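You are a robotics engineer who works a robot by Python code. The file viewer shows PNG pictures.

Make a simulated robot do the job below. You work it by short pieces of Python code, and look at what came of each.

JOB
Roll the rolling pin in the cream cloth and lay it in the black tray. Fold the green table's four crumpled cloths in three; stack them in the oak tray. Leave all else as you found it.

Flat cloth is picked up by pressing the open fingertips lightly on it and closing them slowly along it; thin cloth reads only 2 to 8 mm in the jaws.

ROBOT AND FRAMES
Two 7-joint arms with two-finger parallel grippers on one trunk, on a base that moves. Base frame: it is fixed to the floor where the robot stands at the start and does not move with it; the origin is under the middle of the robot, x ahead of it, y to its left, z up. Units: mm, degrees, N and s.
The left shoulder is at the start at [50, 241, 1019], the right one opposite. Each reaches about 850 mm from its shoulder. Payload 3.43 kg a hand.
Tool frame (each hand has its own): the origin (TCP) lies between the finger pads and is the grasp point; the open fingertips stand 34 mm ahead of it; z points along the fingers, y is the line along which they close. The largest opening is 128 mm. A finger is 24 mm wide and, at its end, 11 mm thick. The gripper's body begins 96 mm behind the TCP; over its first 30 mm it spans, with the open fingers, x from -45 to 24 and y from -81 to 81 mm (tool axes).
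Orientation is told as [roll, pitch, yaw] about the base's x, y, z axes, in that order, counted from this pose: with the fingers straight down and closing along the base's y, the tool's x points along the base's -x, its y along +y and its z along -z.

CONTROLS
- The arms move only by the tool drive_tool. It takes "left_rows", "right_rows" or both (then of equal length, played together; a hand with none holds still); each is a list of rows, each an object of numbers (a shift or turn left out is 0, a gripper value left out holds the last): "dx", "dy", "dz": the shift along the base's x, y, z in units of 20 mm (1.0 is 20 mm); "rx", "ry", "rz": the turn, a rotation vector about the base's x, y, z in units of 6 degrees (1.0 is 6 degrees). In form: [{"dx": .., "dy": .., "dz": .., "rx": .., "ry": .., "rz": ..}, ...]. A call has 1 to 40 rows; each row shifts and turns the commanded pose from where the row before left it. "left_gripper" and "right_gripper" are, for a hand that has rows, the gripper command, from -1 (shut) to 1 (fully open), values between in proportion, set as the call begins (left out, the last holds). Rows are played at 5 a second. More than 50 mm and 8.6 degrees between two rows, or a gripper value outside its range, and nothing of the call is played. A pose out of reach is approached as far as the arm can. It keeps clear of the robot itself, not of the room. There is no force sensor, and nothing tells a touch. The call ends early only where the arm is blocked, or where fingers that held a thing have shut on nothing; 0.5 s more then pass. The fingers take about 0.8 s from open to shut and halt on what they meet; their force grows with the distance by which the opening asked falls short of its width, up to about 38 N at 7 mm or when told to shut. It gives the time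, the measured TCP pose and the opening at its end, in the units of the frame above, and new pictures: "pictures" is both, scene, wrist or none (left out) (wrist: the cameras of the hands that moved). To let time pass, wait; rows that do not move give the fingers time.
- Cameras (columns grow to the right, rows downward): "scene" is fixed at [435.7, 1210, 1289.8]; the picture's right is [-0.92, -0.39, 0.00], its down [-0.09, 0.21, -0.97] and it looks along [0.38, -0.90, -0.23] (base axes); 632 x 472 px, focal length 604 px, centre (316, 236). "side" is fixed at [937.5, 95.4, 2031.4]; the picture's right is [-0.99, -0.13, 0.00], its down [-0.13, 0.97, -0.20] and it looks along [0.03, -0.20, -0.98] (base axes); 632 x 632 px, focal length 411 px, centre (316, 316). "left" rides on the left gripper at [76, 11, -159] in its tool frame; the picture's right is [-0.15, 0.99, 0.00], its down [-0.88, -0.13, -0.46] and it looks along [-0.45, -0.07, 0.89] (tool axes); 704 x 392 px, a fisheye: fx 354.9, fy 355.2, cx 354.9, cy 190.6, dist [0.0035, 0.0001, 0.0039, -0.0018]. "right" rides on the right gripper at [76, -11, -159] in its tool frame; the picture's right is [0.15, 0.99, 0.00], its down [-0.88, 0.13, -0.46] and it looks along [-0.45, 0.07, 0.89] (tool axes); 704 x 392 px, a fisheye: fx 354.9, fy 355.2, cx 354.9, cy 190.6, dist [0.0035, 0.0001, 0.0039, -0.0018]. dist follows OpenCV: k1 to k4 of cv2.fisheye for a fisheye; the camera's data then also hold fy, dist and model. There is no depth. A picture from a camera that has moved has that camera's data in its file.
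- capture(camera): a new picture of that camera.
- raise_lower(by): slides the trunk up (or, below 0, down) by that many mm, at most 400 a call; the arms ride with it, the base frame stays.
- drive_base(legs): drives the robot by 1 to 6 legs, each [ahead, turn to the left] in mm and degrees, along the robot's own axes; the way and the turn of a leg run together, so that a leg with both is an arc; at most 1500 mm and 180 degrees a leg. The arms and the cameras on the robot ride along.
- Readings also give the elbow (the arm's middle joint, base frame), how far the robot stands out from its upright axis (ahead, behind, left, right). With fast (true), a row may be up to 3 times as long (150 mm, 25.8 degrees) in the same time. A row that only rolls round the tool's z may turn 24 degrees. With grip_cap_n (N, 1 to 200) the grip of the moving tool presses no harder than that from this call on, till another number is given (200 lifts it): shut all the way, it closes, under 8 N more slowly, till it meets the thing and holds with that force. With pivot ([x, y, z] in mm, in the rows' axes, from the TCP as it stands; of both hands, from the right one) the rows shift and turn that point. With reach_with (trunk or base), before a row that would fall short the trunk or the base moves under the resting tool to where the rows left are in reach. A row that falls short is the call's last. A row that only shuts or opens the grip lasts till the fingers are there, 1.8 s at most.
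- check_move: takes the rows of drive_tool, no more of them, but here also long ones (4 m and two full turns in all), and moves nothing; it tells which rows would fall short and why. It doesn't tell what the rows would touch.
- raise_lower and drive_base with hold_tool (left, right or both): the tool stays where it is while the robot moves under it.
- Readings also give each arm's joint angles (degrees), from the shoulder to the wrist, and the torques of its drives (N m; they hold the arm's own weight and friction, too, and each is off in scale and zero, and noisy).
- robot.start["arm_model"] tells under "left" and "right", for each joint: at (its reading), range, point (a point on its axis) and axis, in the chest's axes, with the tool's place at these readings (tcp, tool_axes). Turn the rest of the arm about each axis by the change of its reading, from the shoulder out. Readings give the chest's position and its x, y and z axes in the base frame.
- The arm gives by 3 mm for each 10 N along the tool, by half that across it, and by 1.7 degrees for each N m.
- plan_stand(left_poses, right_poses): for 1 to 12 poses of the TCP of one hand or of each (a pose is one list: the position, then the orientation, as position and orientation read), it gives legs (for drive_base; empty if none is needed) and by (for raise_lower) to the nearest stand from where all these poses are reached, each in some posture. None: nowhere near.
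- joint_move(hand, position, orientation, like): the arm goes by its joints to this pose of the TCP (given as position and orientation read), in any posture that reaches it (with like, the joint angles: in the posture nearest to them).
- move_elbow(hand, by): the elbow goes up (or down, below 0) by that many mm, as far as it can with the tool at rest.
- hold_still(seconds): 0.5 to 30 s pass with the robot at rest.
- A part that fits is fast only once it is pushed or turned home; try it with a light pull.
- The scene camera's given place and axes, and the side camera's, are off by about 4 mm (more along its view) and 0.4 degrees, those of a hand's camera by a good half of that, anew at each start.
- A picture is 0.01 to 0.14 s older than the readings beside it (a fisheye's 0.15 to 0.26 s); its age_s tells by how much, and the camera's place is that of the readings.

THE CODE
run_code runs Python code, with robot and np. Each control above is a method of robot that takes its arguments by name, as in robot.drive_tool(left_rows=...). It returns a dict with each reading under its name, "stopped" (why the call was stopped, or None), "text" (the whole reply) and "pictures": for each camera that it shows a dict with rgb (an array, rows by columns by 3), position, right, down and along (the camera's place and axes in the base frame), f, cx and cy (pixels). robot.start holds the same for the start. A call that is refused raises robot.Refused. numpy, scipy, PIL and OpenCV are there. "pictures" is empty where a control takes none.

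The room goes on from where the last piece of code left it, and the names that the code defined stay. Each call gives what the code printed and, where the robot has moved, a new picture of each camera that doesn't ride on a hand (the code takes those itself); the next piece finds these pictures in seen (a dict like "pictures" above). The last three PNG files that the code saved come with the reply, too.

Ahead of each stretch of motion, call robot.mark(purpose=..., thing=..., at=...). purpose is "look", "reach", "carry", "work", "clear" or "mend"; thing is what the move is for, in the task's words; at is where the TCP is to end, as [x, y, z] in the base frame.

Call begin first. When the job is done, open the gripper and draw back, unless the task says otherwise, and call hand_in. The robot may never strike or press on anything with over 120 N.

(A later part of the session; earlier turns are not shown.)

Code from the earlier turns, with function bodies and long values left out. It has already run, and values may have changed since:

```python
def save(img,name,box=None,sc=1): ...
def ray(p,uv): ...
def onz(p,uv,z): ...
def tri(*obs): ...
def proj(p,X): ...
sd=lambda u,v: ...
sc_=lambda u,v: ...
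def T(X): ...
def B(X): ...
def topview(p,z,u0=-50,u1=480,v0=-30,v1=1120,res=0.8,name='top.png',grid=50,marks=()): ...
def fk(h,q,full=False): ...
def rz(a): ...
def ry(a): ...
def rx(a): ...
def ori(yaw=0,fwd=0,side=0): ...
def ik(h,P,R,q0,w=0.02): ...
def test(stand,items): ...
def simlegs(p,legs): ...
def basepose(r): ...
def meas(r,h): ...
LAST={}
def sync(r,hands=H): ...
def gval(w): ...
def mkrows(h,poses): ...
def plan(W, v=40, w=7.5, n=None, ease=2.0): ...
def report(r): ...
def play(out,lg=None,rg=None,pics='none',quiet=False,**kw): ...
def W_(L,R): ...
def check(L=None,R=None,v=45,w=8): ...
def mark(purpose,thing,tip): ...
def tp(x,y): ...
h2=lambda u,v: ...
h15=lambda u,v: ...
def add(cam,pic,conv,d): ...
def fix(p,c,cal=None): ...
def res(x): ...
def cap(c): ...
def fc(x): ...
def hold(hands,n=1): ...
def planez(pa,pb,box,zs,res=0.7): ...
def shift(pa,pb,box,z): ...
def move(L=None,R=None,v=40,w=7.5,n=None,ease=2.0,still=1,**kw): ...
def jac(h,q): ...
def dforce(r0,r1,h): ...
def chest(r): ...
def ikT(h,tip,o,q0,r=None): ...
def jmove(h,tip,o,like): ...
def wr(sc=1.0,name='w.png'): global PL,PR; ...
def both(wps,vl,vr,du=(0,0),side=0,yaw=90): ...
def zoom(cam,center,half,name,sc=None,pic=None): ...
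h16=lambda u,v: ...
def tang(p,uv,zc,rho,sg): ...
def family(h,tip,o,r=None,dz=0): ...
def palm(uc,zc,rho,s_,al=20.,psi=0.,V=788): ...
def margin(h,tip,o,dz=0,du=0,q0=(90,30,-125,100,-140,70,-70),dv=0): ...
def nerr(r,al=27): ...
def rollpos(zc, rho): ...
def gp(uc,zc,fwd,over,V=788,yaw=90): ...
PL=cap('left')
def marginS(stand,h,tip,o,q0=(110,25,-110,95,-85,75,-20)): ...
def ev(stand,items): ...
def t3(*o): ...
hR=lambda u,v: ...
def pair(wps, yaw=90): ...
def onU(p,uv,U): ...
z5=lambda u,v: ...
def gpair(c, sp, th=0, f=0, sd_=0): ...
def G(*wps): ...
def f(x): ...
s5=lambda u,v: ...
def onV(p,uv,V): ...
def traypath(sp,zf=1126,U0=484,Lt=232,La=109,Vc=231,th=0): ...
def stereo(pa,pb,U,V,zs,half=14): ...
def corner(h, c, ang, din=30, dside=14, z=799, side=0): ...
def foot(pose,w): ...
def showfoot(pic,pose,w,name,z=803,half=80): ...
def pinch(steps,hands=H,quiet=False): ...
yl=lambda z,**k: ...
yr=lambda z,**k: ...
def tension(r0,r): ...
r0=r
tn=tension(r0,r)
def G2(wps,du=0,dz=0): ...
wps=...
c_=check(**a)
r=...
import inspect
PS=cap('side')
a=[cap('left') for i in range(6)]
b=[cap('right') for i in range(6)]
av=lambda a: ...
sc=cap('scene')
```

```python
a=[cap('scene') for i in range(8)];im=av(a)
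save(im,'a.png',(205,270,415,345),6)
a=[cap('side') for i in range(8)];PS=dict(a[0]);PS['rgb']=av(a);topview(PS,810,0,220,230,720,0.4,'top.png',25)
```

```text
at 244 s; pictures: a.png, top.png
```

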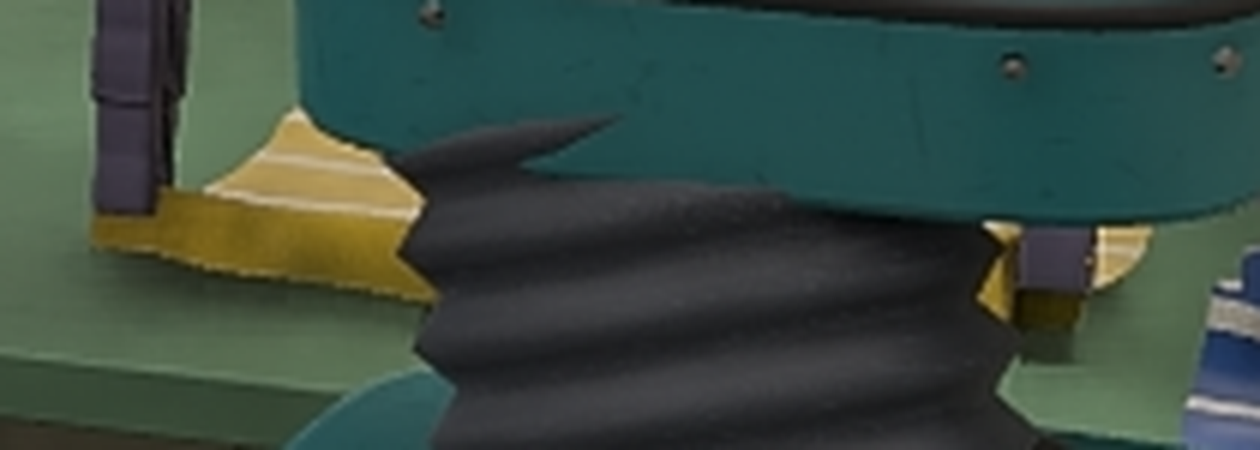

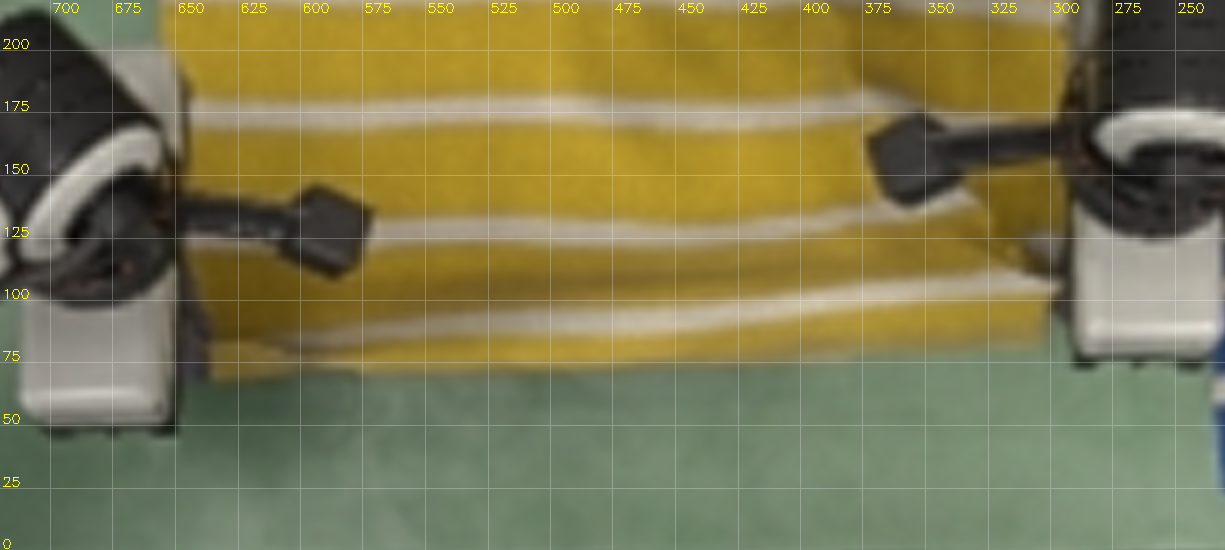

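```python
mark('work','yellow cloth: lay it flat on the table',(64,646,800))
r0=LAST['r']
r=move(L=[((84,645.5,814),(90,-17,0)),((88,645.5,804.5),(90,-8,0)),((89,645.5,800.3),(90,0,0))],
       R=[((105,288.5,814),(-90,-17,0)),((109,288,805),(-90,-8,0)),((110,288,800.6),(-90,0,0))],n=5,still=0)
print(dforce(r0,r,'left'),dforce(r0,r,'right'))
wr()
```

```text
left tip [ 87.8 644.8 801.8] err [-1.2 -0.7  1.5] aerr 0.1 w 2.4 q [  88.   79. -122.  125. -112.   63.  -37.]
right tip [108.8 289.  802.1] err [-1.2  1.   1.5] aerr 0.3 w 3.0 q [  86.   11. -116.  107. -102.   66.    9.]
{'time': 245.9, "left joints allow a turn about the tool's z of": [130.0, -210.0], "right joints allow a turn about the tool's z of": [170.0, -180.0]} chest z 1227.9
[-0.1  1.6  5.7] [-0.6 -0.6  5. ]
at 246 s; pictures: scene, side, w.png
```

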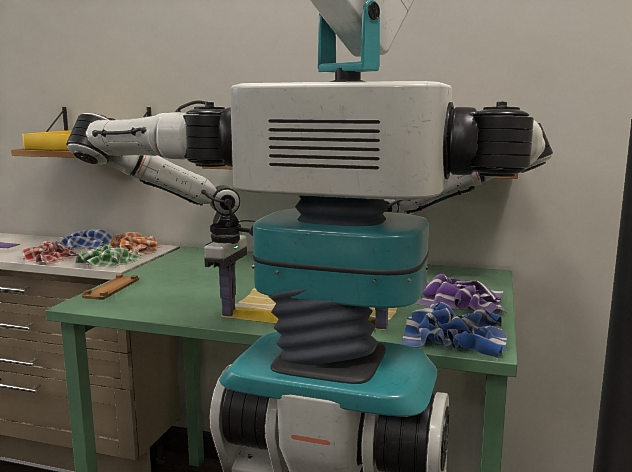

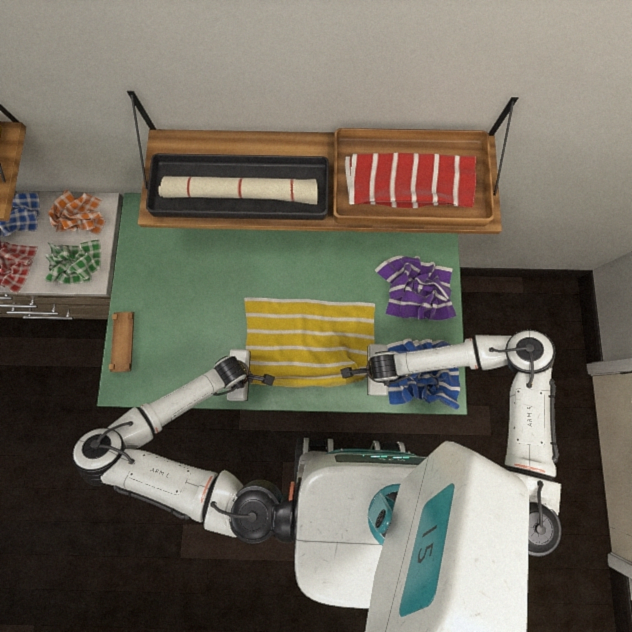

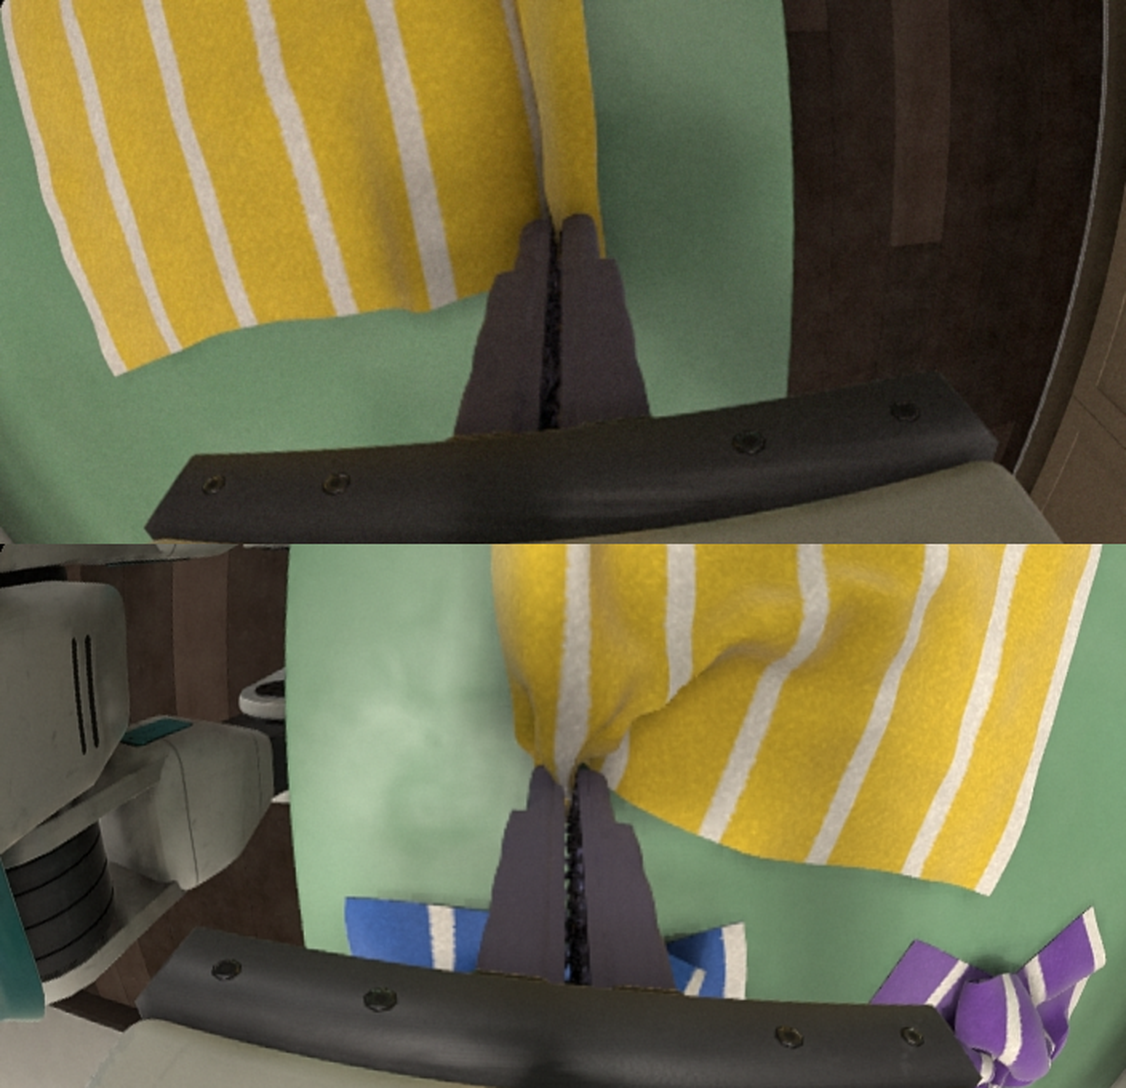

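```python
def spread(steps,n=2):
    # steps: (left tip, left opening, right tip, right opening); orientation is kept
    for lt,lw,rt,rw in steps:
        r=move(L=[(lt,None)] if lt is not None else None,R=[(rt,None)] if rt is not None else None,n=n,ease=0,still=0,lg=lw,rg=rw,quiet=True)
    report(r);return r
r=spread([((81,646,800.3),15,(101,287.5,800.3),19),((73,646.5,800.3),28,(92,286,800.2),36),((66,647,800.3),40,(84,284.5,800.2),52)])
wr()
```

```text
left tip [ 65.5 646.7 801.7] err [-0.5 -0.3  1.4] aerr 0.3 w 40.2 q [  86.   82. -122.  129. -115.   63.  -36.]
right tip [ 83.4 285.2 801.9] err [-0.6  0.7  1.7] aerr 0.3 w 51.9 q [  86.   12. -117.  112. -105.   66.   14.]
{'time': 248.7, "left joints allow a turn about the tool's z of": [140.0, -210.0], "right joints allow a turn about the tool's z of": [190.0, -190.0]} chest z 1227.9
at 249 s; pictures: scene, side, w.png
```

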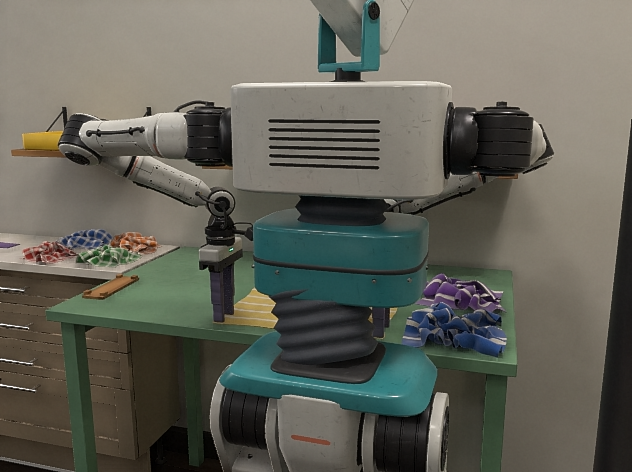

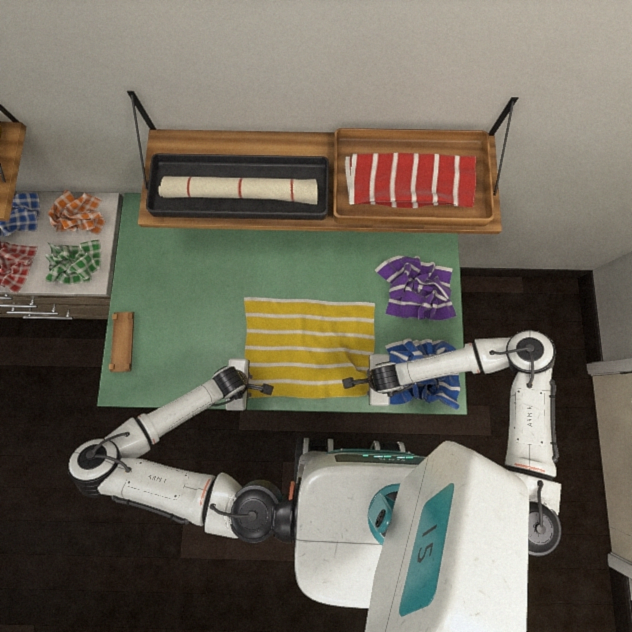

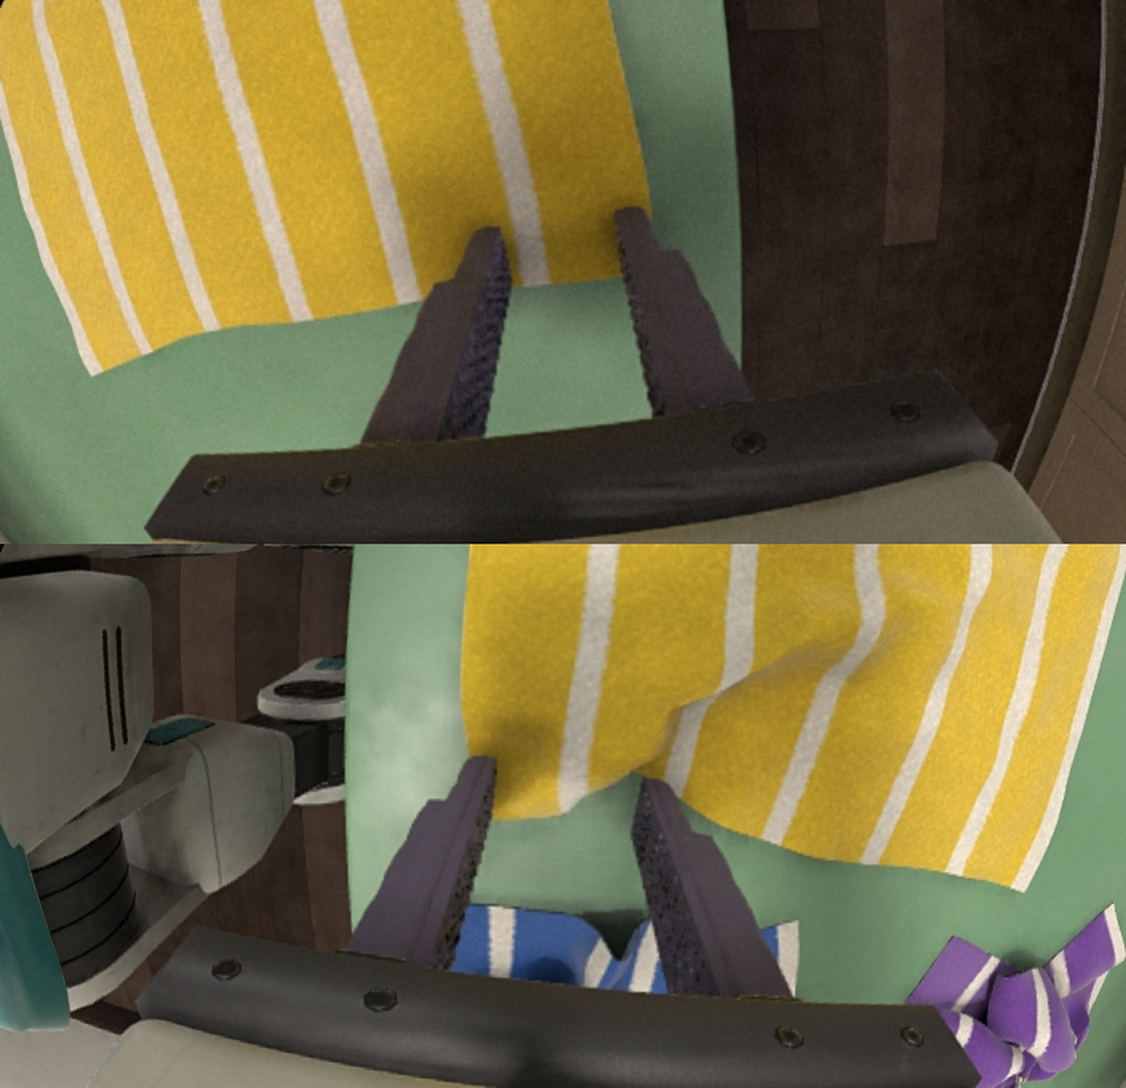

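```python
r=move(R=[((63,275,800.2),None)],n=4,ease=0.8,still=0)
wr();PS=cap('side');topview(PS,801,-20,400,200,720,0.5,'top.png')
```

```text
left tip [ 65.4 646.7 801.7] err [-0.6 -0.3  1.4] aerr 0.3 w 40.2 q [  86.   82. -122.  129. -115.   63.  -36.]
right tip [ 62.6 275.7 801.9] err [-0.4  0.7  1.7] aerr 0.4 w 51.9 q [  86.   13. -118.  117. -108.   67.   18.]
{'time': 249.8, "right joints allow a turn about the tool's z of": [190.0, -190.0]} chest z 1227.9
at 250 s; pictures: scene, side, w.png, top.png
```

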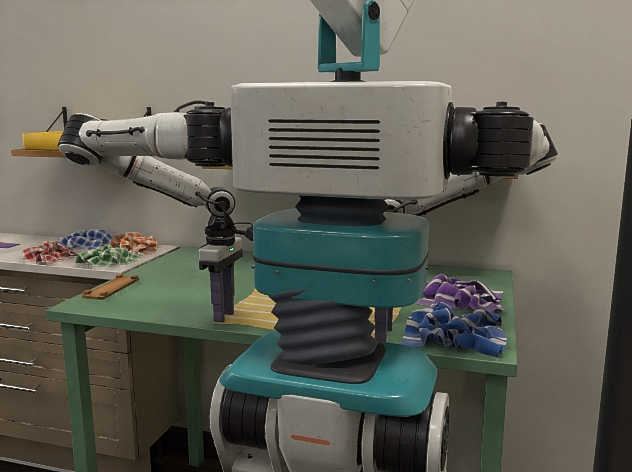

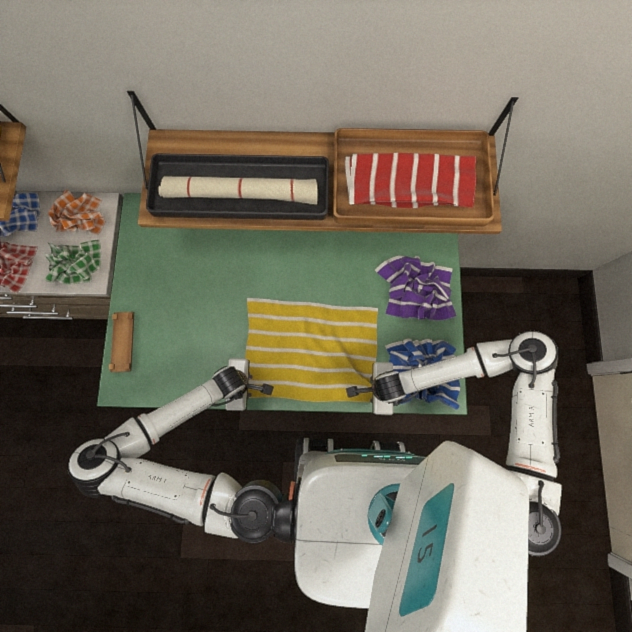

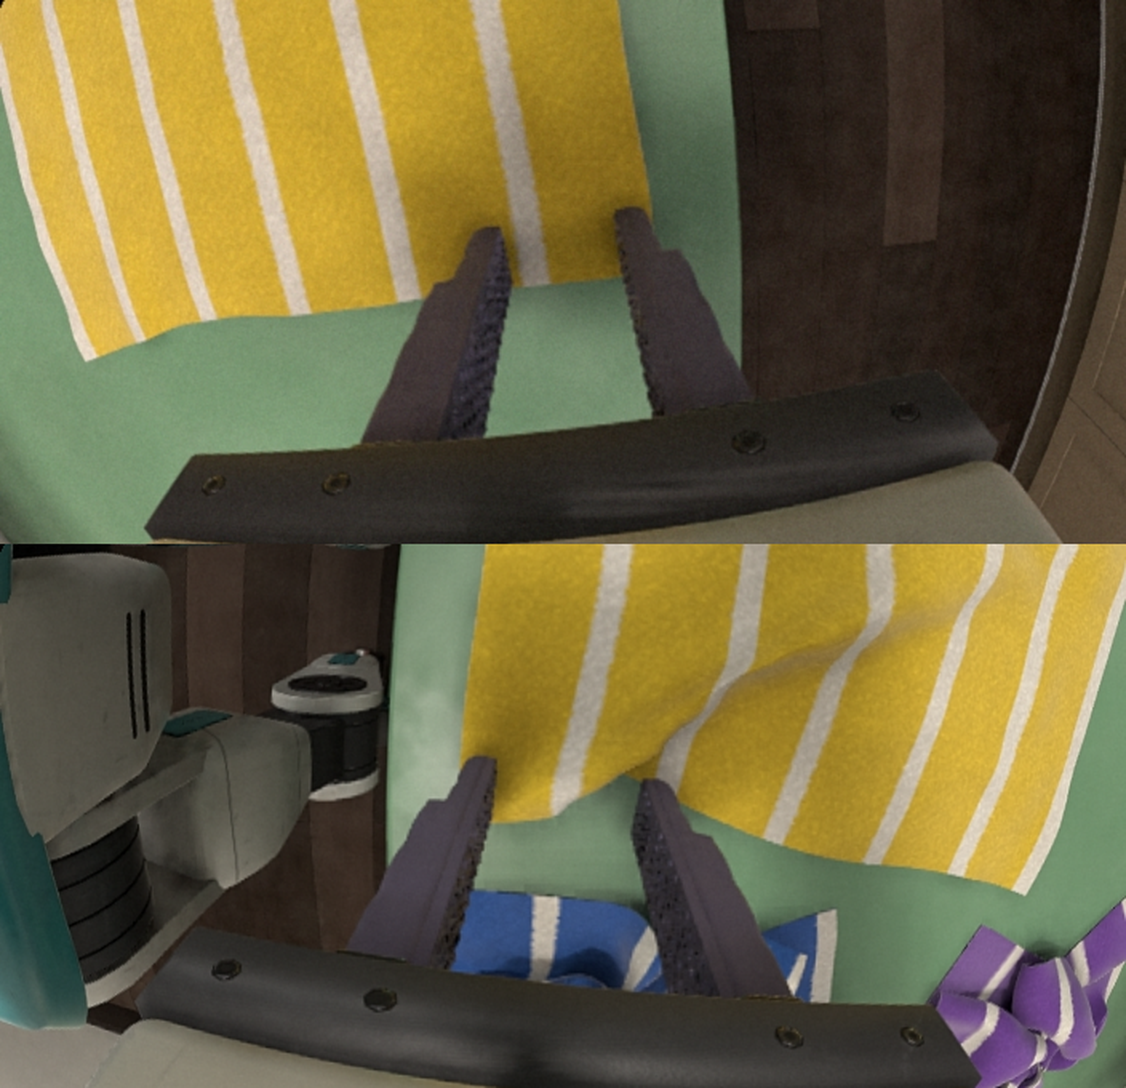

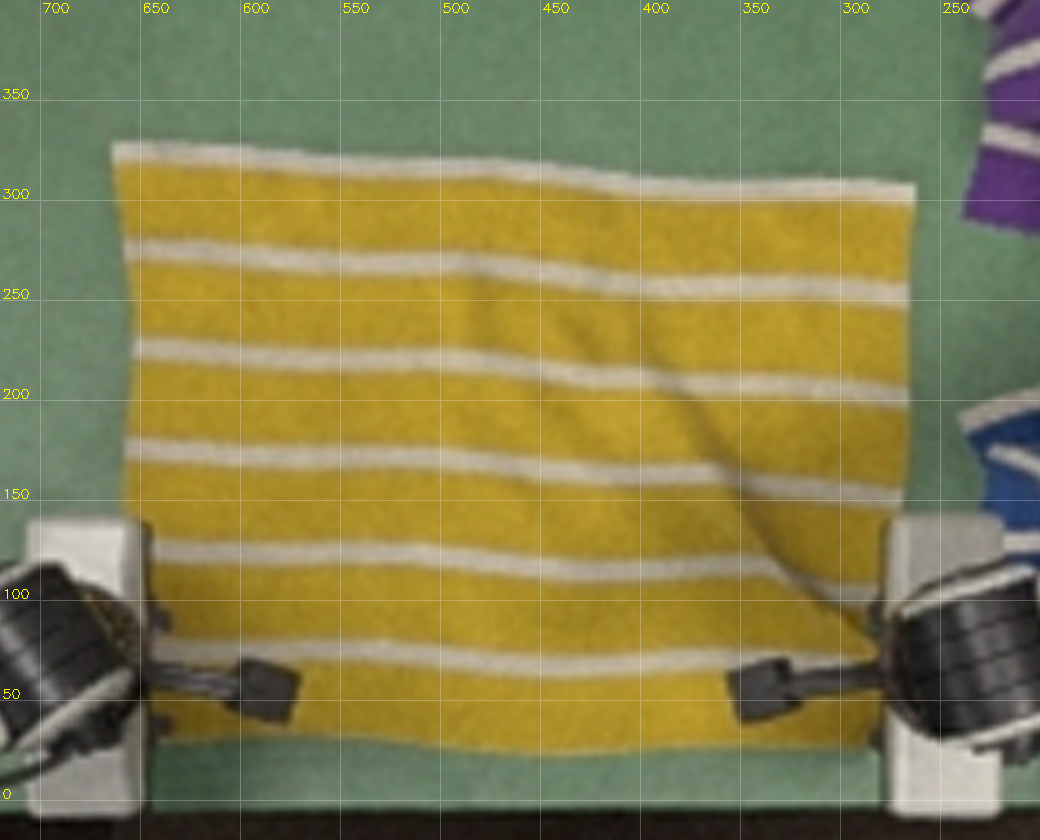

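```python
r=spread([(None,None,(67,274,800.2),65)],n=3)
wr();PS=cap('side');topview(PS,801,-20,400,200,720,0.5,'top.png')
```

```text
left tip [ 65.4 646.6 801.7] err [-0.6 -0.4  1.4] aerr 0.3 w 40.2 q [  86.   82. -122.  129. -115.   63.  -36.]
right tip [ 65.2 275.  801.9] err [-1.8  1.   1.7] aerr 0.2 w 64.8 q [  86.   13. -118.  116. -107.   67.   17.]
{'time': 250.8, "right joints allow a turn about the tool's z of": [190.0, -190.0]} chest z 1227.9
at 251 s; pictures: scene, side, w.png, top.png
```

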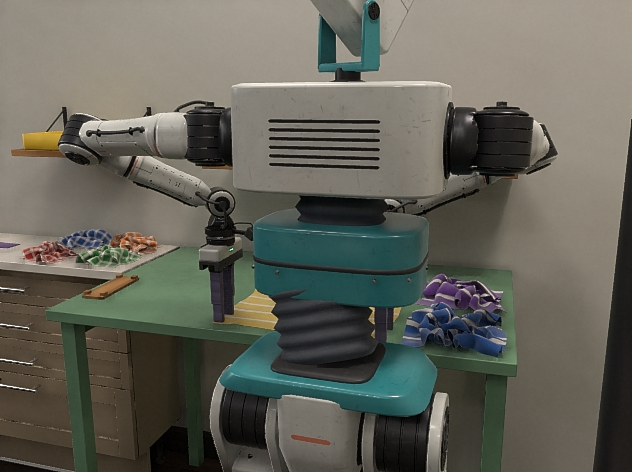

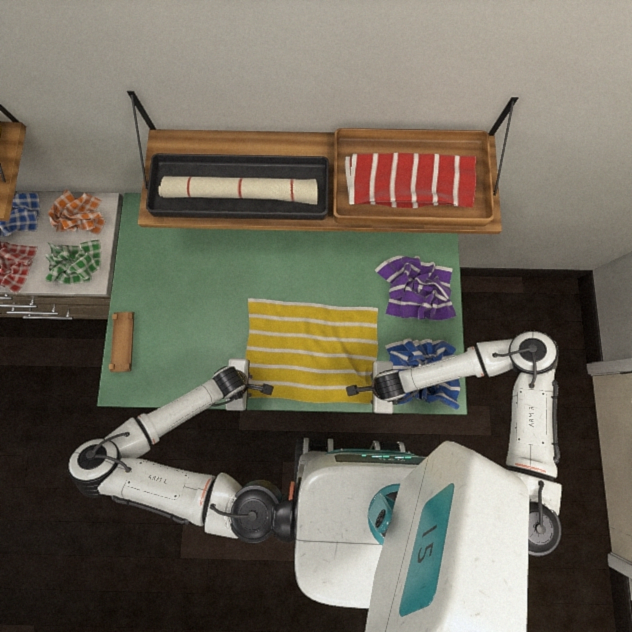

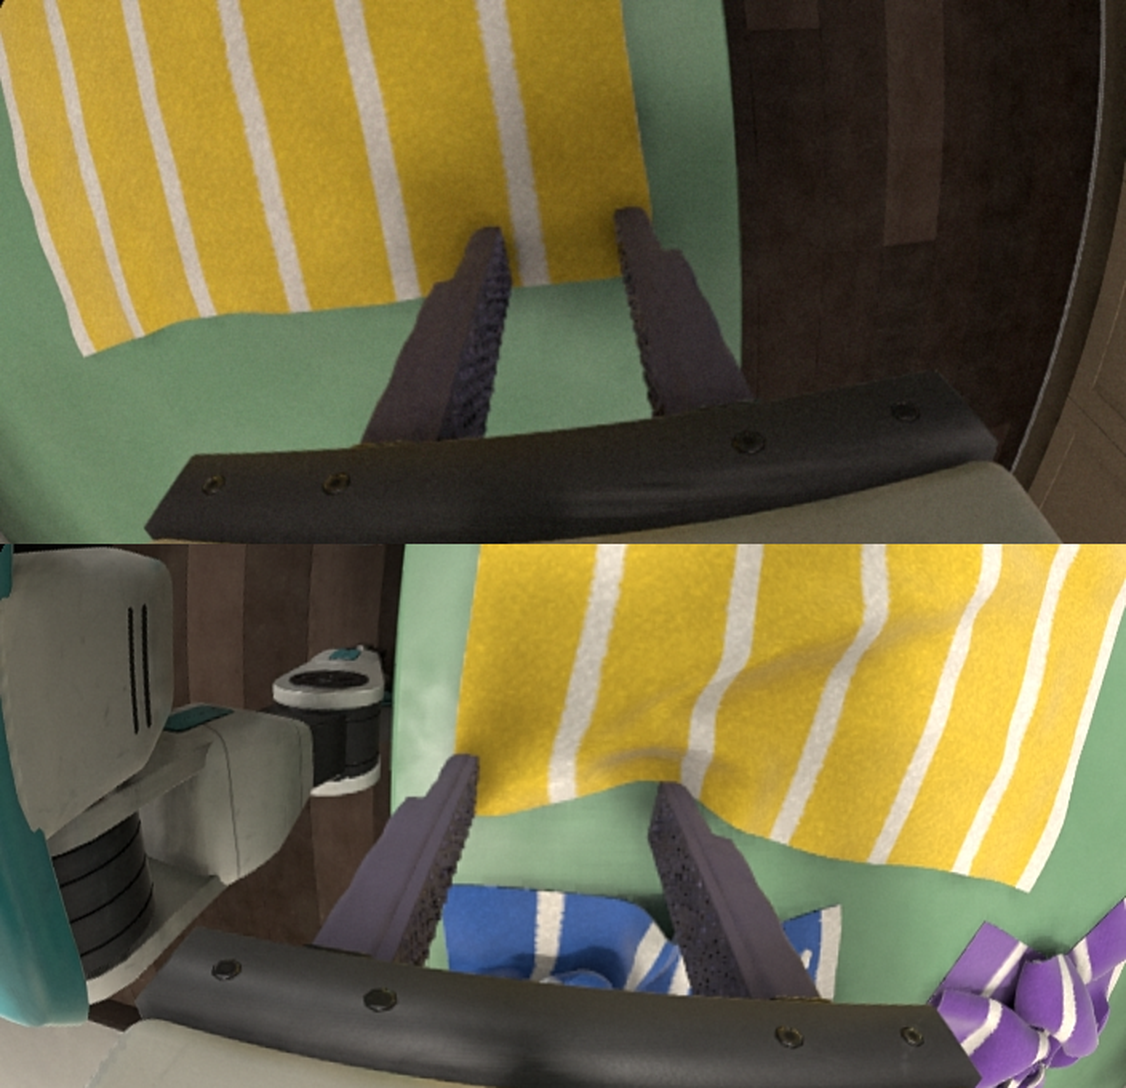

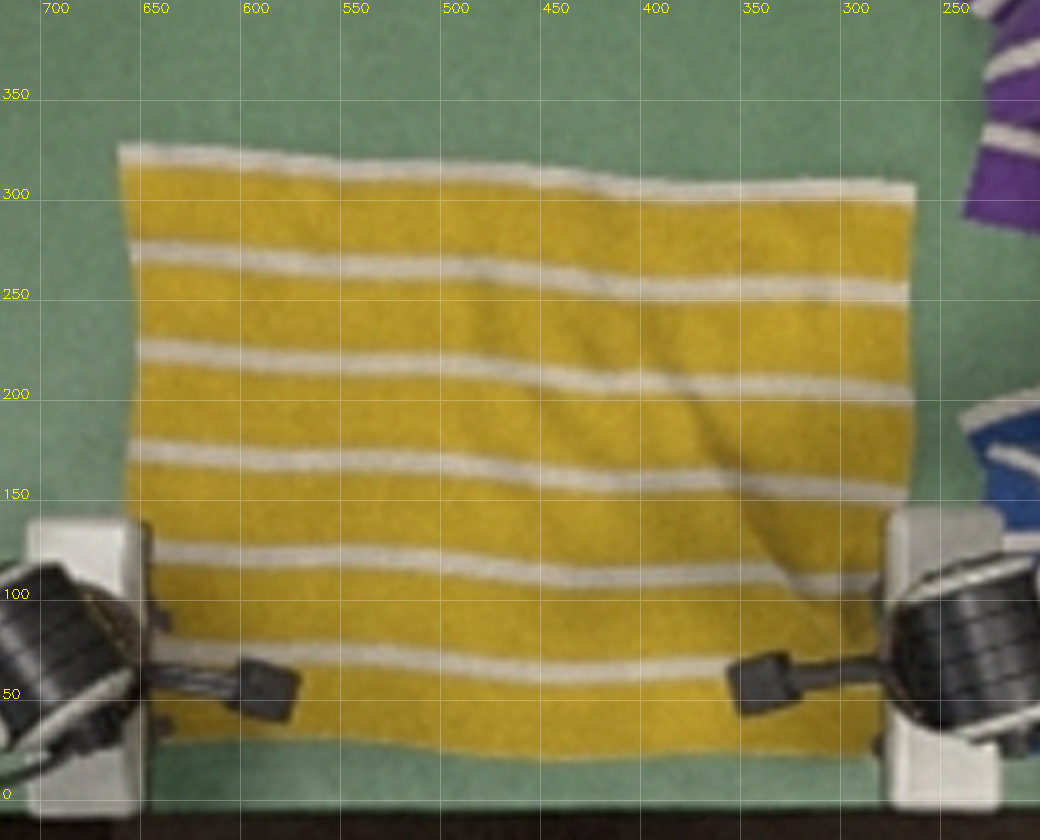

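```python
print(basepose(LAST['r']))
l,r_=gpair((165.5,389,799),259,90)
up=lambda p,d:(p[0]+[0,0,d],p[1])
Lw=[((65,640,835),(92,0,0)),((50,520,860),(135,0,0)),up(l,30),l]
Rw=[((72,272,835),(-88,0,0)),((200,290,865),(-45,0,0)),up(r_,30),r_]
c_=check(Lw,Rw)
st=(-221,306,-1,1228)
for h,p in (('left',l),('right',r_)): print(h,marginS(st,h,p[0],p[1]))
```

```text
[-221.5  308.2   -1. ]
13 rows: every row is in reach
left ((16, 4, 0), array([  71.8,   29. , -108.9,  128.4, -120.2,   79.3,  105.9]))
right ((6, 2, 0), array([  71.7,  -16.8,  -91.6,   35.4, -103.4,   78. , -127.2]))
at 251 s; pictures: scene, side
```

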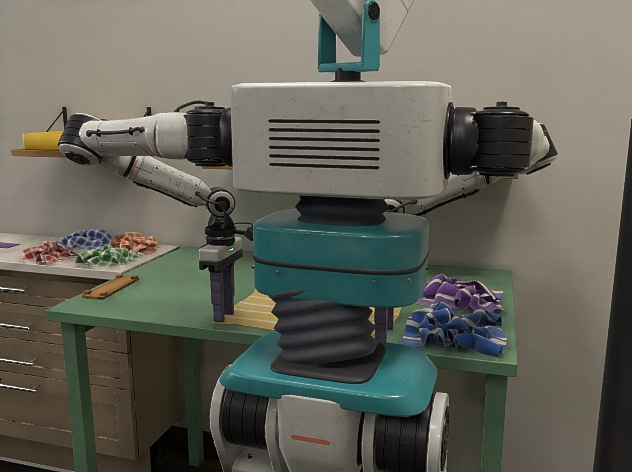

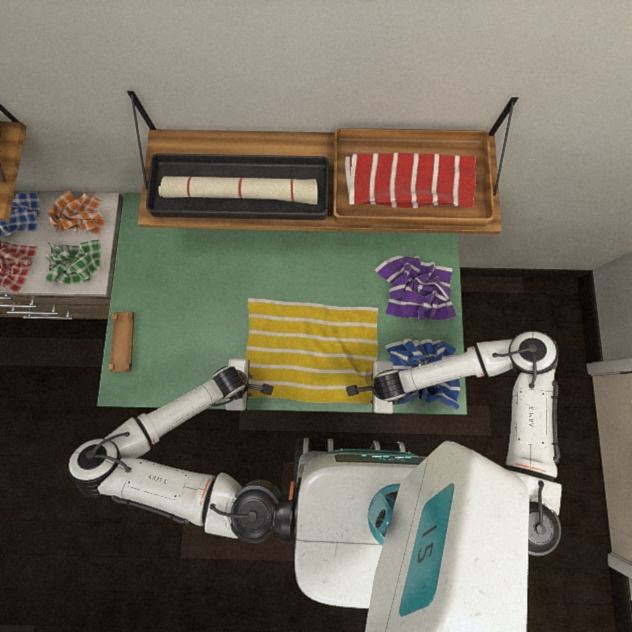

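```python
mark('reach','yellow cloth: its first fold line',l[0])
Lw=[((66,645,822),(90,0,0)),((55,530,855),(135,0,0)),up(l,26)]
Rw=[((67,273,822),(-90,0,0)),((200,295,860),(-45,0,0)),up(r_,26)]
r=move(Lw,Rw,v=[22,40,40])
wr();PS=cap('side');topview(PS,801,-20,400,200,720,0.5,'top.png')
```

```text
left tip [ 34.8 388.4 825.5] err [-1.2 -0.6  0.5] aerr 0.2 w 40.2 q [  74.   29. -106.  131. -116.   82.  106.]
right tip [293.9 389.5 825.2] err [-1.1  0.5  0.2] aerr 0.3 w 64.8 q [  81.  -16. -107.   40.  -84.   74. -125.]
{'time': 254.4, "left joints allow a turn about the tool's z of": [300.0, -90.0], "right joints allow a turn about the tool's z of": [290.0, -40.0]} chest z 1227.7
at 254 s; pictures: scene, side, w.png, top.png
```

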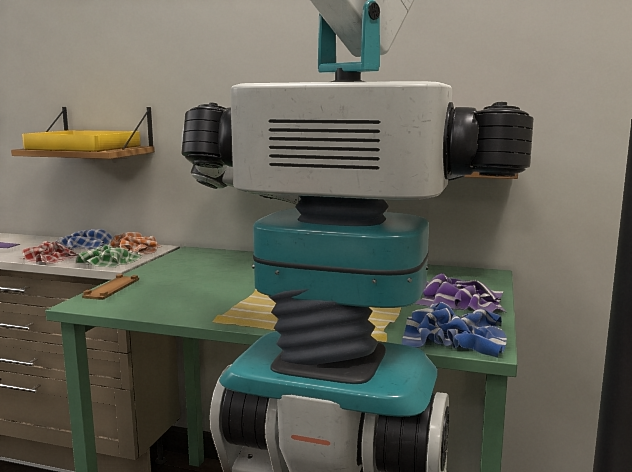

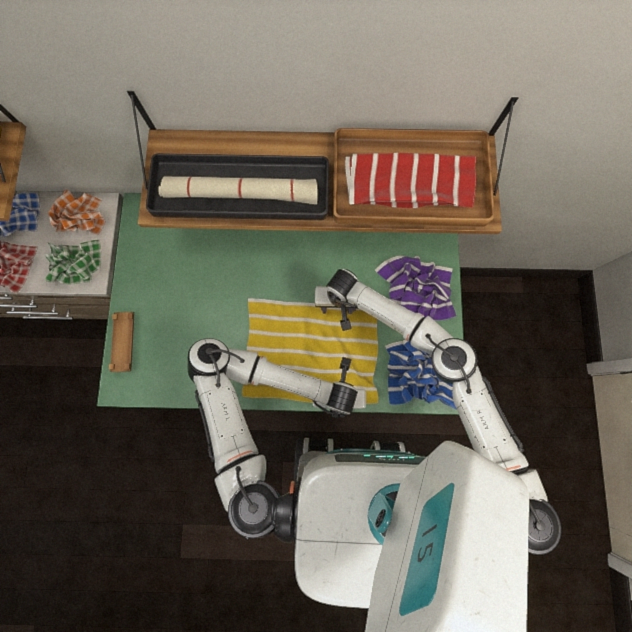

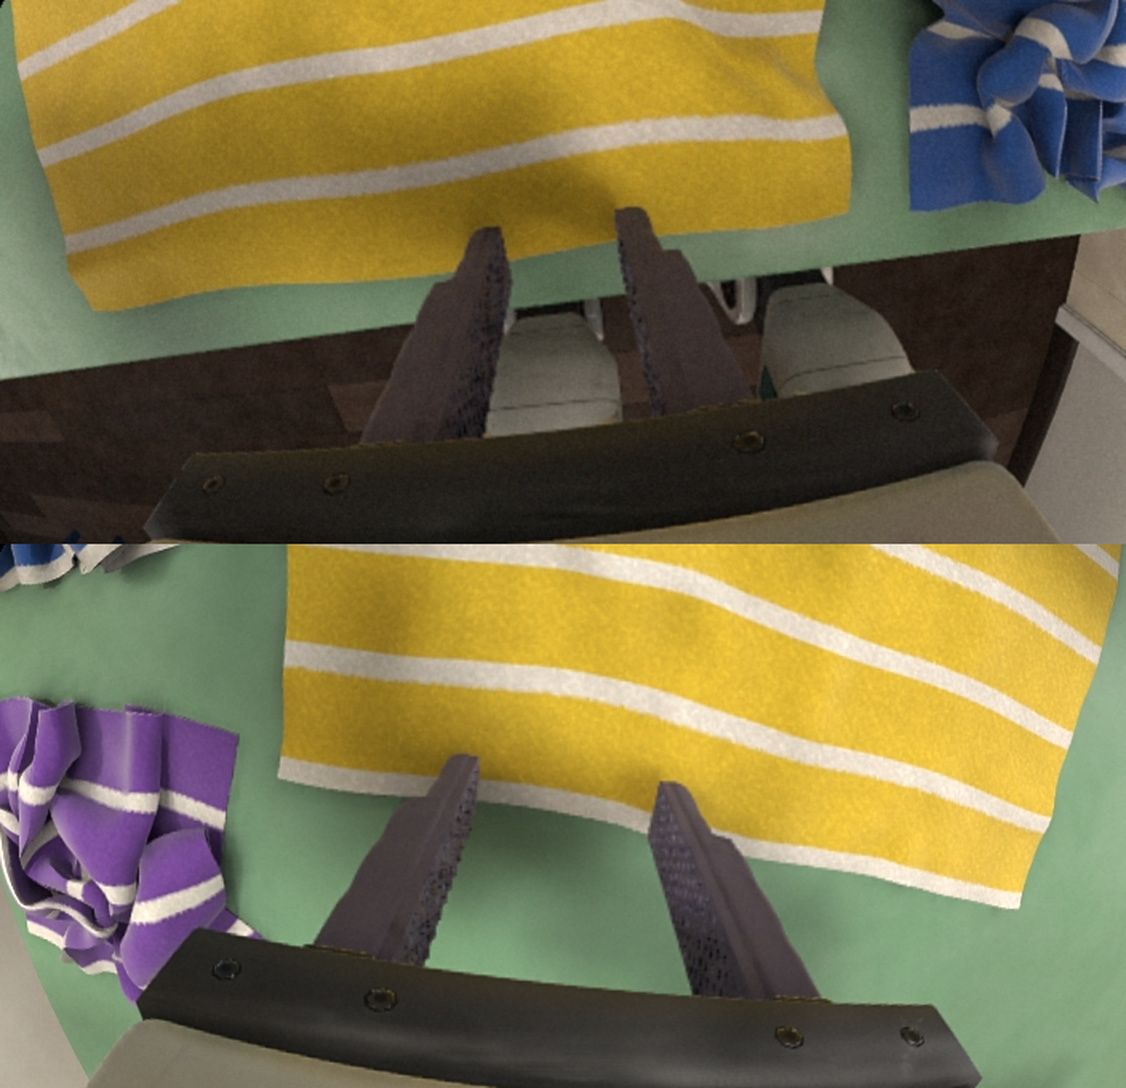

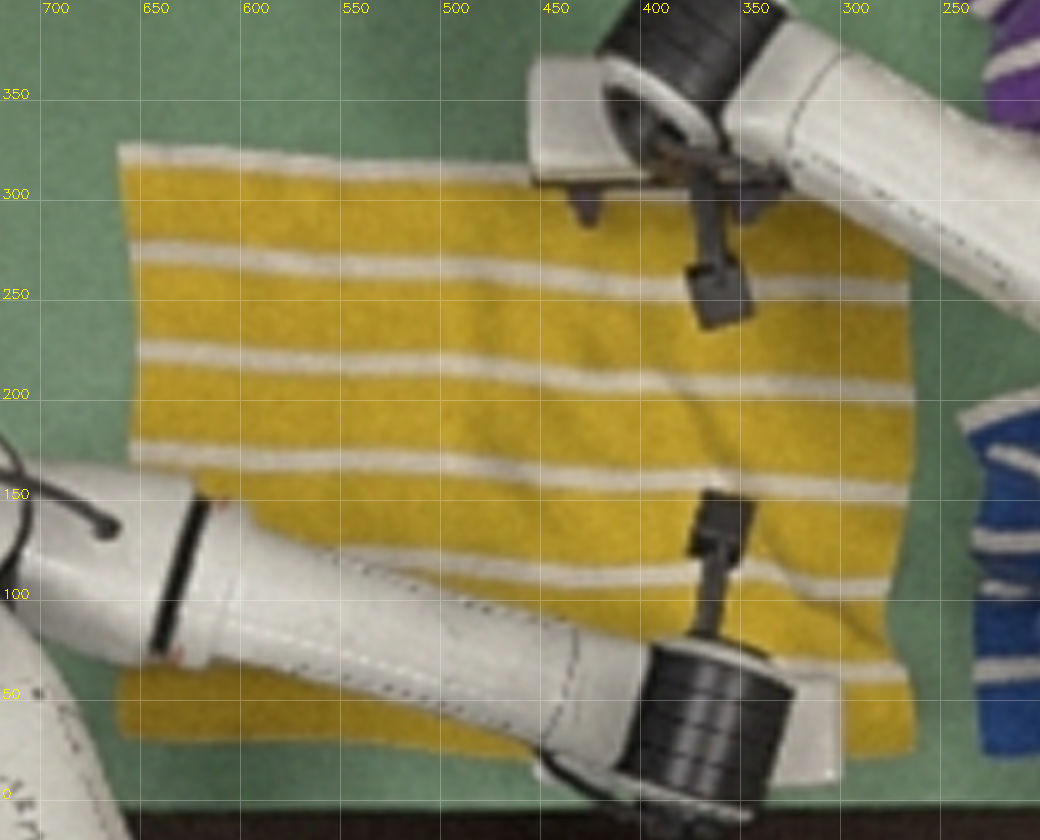

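```python
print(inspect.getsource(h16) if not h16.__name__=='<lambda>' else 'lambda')
for nm,uv in dict(nearR=(850,211),nearL=(93,310),nearmid=(560,256),near2=(400,279)).items(): print(nm,T(onz(PL,h16(*uv),801)).round(1))
for nm,uv in dict(farR=(278,777),farL=(1019,908),farmid=(565,812),far2=(760,860)).items(): print(nm,T(onz(PR,hR(*uv),801)).round(1))
```

```text
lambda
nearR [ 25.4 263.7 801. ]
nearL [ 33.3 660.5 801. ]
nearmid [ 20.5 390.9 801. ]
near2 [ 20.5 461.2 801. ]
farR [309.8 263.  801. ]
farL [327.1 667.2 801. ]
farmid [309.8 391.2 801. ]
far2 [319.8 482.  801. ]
at 254 s; pictures: none, as the robot has not moved
```

```python
l,r_=gpair((165.8,389.5,799),260,90)
r0=LAST['r']
r=move([(l[0]+[0,0,7],l[1]),l],[(r_[0]+[0,0,7],r_[1]),r_],n=4,lg=50,rg=50,still=0)
print(dforce(r0,r,'left'),dforce(r0,r,'right'))
mark('work','yellow cloth: pinch its first fold line',l[0])
r=pinch((38,26,13,0));wr()
```

```text
left tip [ 34.8 389.4 802.7] err [-1.  -0.1  3.7] aerr 0.3 w 50.4 q [  72.   29. -109.  129. -120.   80.  106.]
right tip [294.4 389.8 807.4] err [-1.4  0.3  8.4] aerr 0.3 w 49.8 q [  79.  -17. -108.   37.  -85.   73. -126.]
{'time': 255.5, 'right hand out of reach, approached as far as the arm can': "row 3 (row 3: the arm would meet the robot's body; short by 5.0 mm and 0.0 degrees)", "left joints allow a turn about the tool's z of": [300.0, -90.0], "right joints allow a turn about the tool's z of": [10.0, -40.0]} chest z 1227.8
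[-0.   0.5  2. ] [ 0.3 -0.4  0.2]
widths 0.0 0.0 t 259.4
at 259 s; pictures: scene, side, w.png
```

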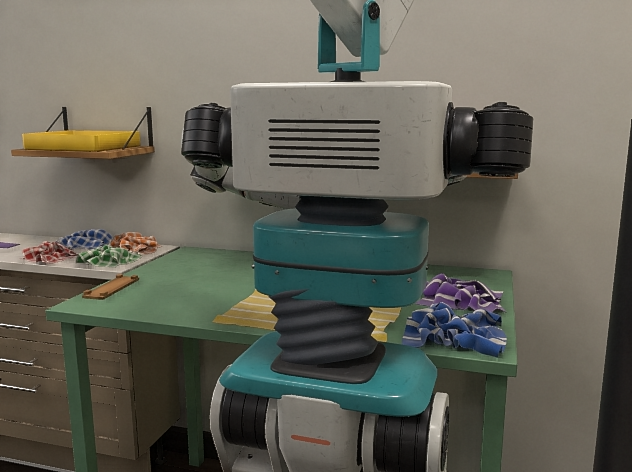

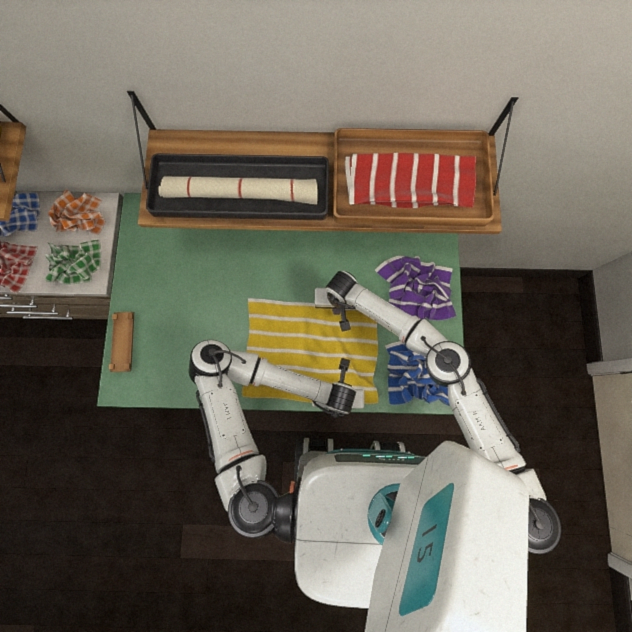

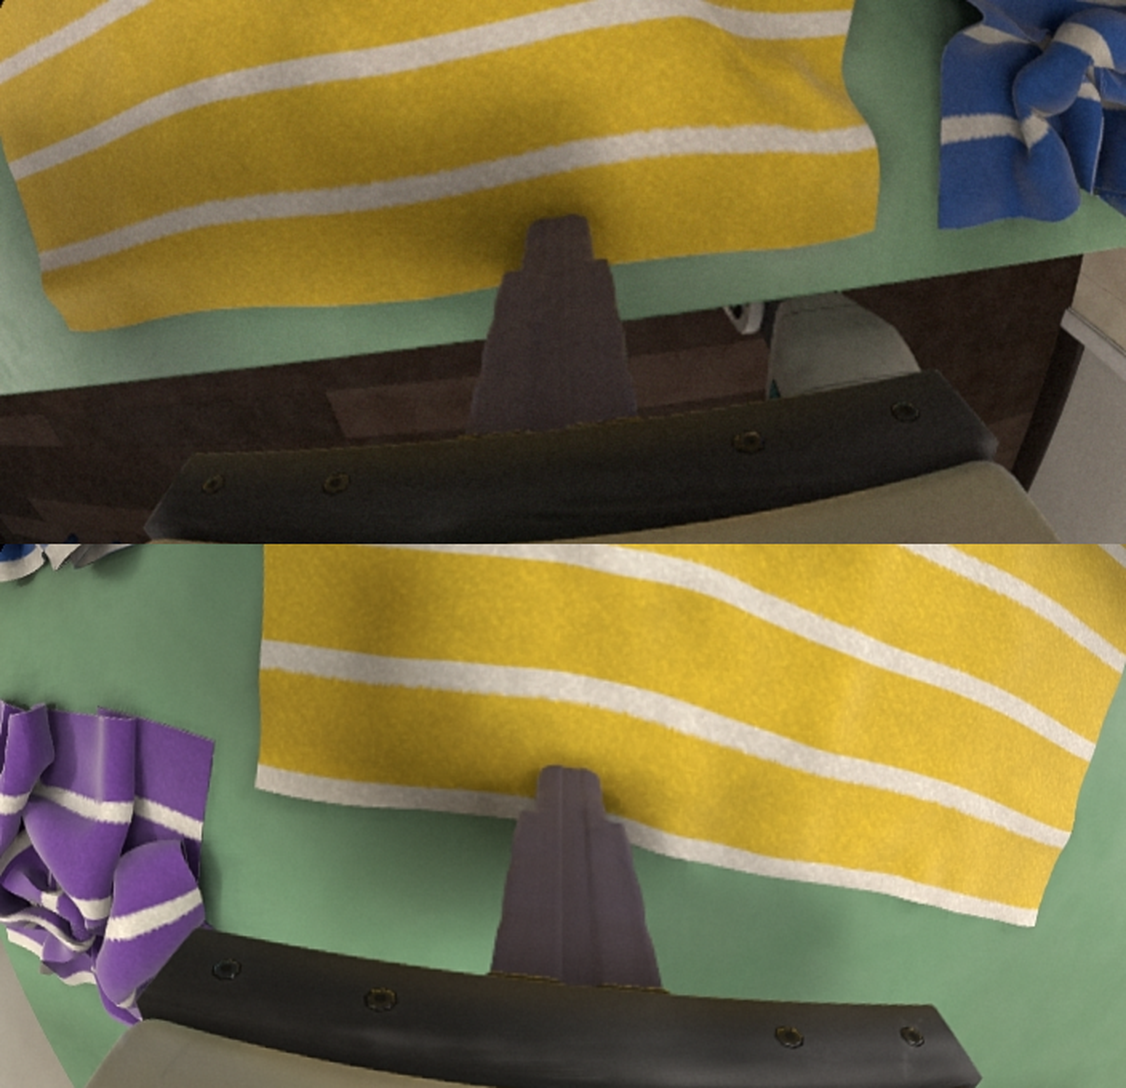

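```python
r=LAST['r']; print(r['text']); print(meas(r,'left')[0],meas(r,'right')[0])
for dz in (-0.25,-0.4,-0.5):
    print(dz,robot.check_move(right_rows=[{'dz':dz}])['text'])
for st in [(-221.5,308,-1,1228),(-221.5,308,-1,1190),(-221.5,308,-1,1150),(-221.5,308,6,1228),(-221.5,308,10,1228),(-221.5,308,15,1228)]:
    print(st,[ (marginS(st,h,p[0],p[1])[0],marginS(st,h,p[0],p[1])[1].round()) for h,p in (('left',l),('right',r_))])
```

```text
time: 259.4
left_position: [886.2, 85.2, 836.7]
left_orientation: [-0.2, -0.1, 96.0]
left_grip_width: 0.0
left_joint angles: [72.2, 29.0, -108.6, 128.7, -119.5, 79.9, 106.0]
left_joint torques: [10.23, -0.03, 3.82, 3.16, -0.14, 0.04, 0.11]
left_elbow: [1177.0, 51.0, 1136.0]
right_position: [914.7, -173.7, 841.3]
right_orientation: [0.2, 0.2, -83.7]
right_grip_width: 0.0
right_joint angles: [78.5, -17.5, -107.5, 36.0, -85.0, 72.9, -126.8]
right_joint torques: [15.23, -2.33, 4.06, -0.62, 0.09, -0.12, 0.05]
right_elbow: [676.0, -12.0, 1164.0]
left joints allow a turn about the tool's z of: [300.0, -90.0]
right joints allow a turn about the tool's z of: [10.0, -40.0]
trunk travel left (down, up): [-399.0, 2.0]
robot x, y, heading: [778.2, 331.5, -84.9]
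stands out: [560.0, 280.0, 440.0, 300.0]
chest position: [776.0, 331.3, 1227.8]
chest axes: [[0.0892, -0.996, 0.0], [0.996, 0.0892, 0.0], [0.0, 0.0, 1.0]]
[ 34.8 389.4 802.7] [295.2 390.2 807.3]
-0.25 every row is in reach
-0.4 right hand would fall short: row 1 (row 1: the arm would meet the robot's body; short by 8.0 mm and 0.0 degrees; the last pose is in reach with the trunk moved by -50.0 mm; with reach_with the robot looks for a place from which the rows are in reach)
-0.5 right hand would fall short: row 1 (row 1: the arm would meet the robot's body; short by 10.0 mm and 0.0 degrees; the last pose is in reach with the trunk moved by -50.0 mm; with reach_with the robot looks for a place from which the rows are in reach)
(-221.5, 308, -1, 1228) [((16, 4, 0), array([  72.,   29., -109.,  128., -120.,   79.,  106.])), ((6, 2, 0), array([  72.,  -17.,  -92.,   35., -103.,   78., -127.]))]
(-221.5, 308, -1, 1190) [((12, 4, 0), array([  80.,   28., -109.,  132., -113.,   79.,  109.])), ((9, 2, 0), array([  76.,  -14.,  -92.,   42., -100.,   81., -124.]))]
(-221.5, 308, -1, 1150) [((9, 4, 0), array([  89.,   27., -109.,  135., -104.,   77.,  110.])), ((10, 2, 0), array([  81.,  -13.,  -93.,   46.,  -95.,   83., -122.]))]
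(-221.5, 308, 6, 1228) [((21, 4, 0), array([  73.,   22., -109.,  123., -117.,   78.,  101.])), ((20, 2, 0), array([  76.,   -3., -100.,   52.,  -95.,   74., -117.]))]
(-221.5, 308, 10, 1228) [((24, 4, 0), array([  74.,   18., -109.,  120., -116.,   78.,   97.])), ((26, 2, 0), array([  79.,    3., -105.,   59.,  -91.,   71., -112.]))]
(-221.5, 308, 15, 1228) [((27, 4, 0), array([  75.,   13., -109.,  117., -114.,   78.,   93.])), ((34, 2, 0), array([  82.,   11., -108.,   67.,  -90.,   69., -107.]))]
at 259 s; pictures: scene, side
```

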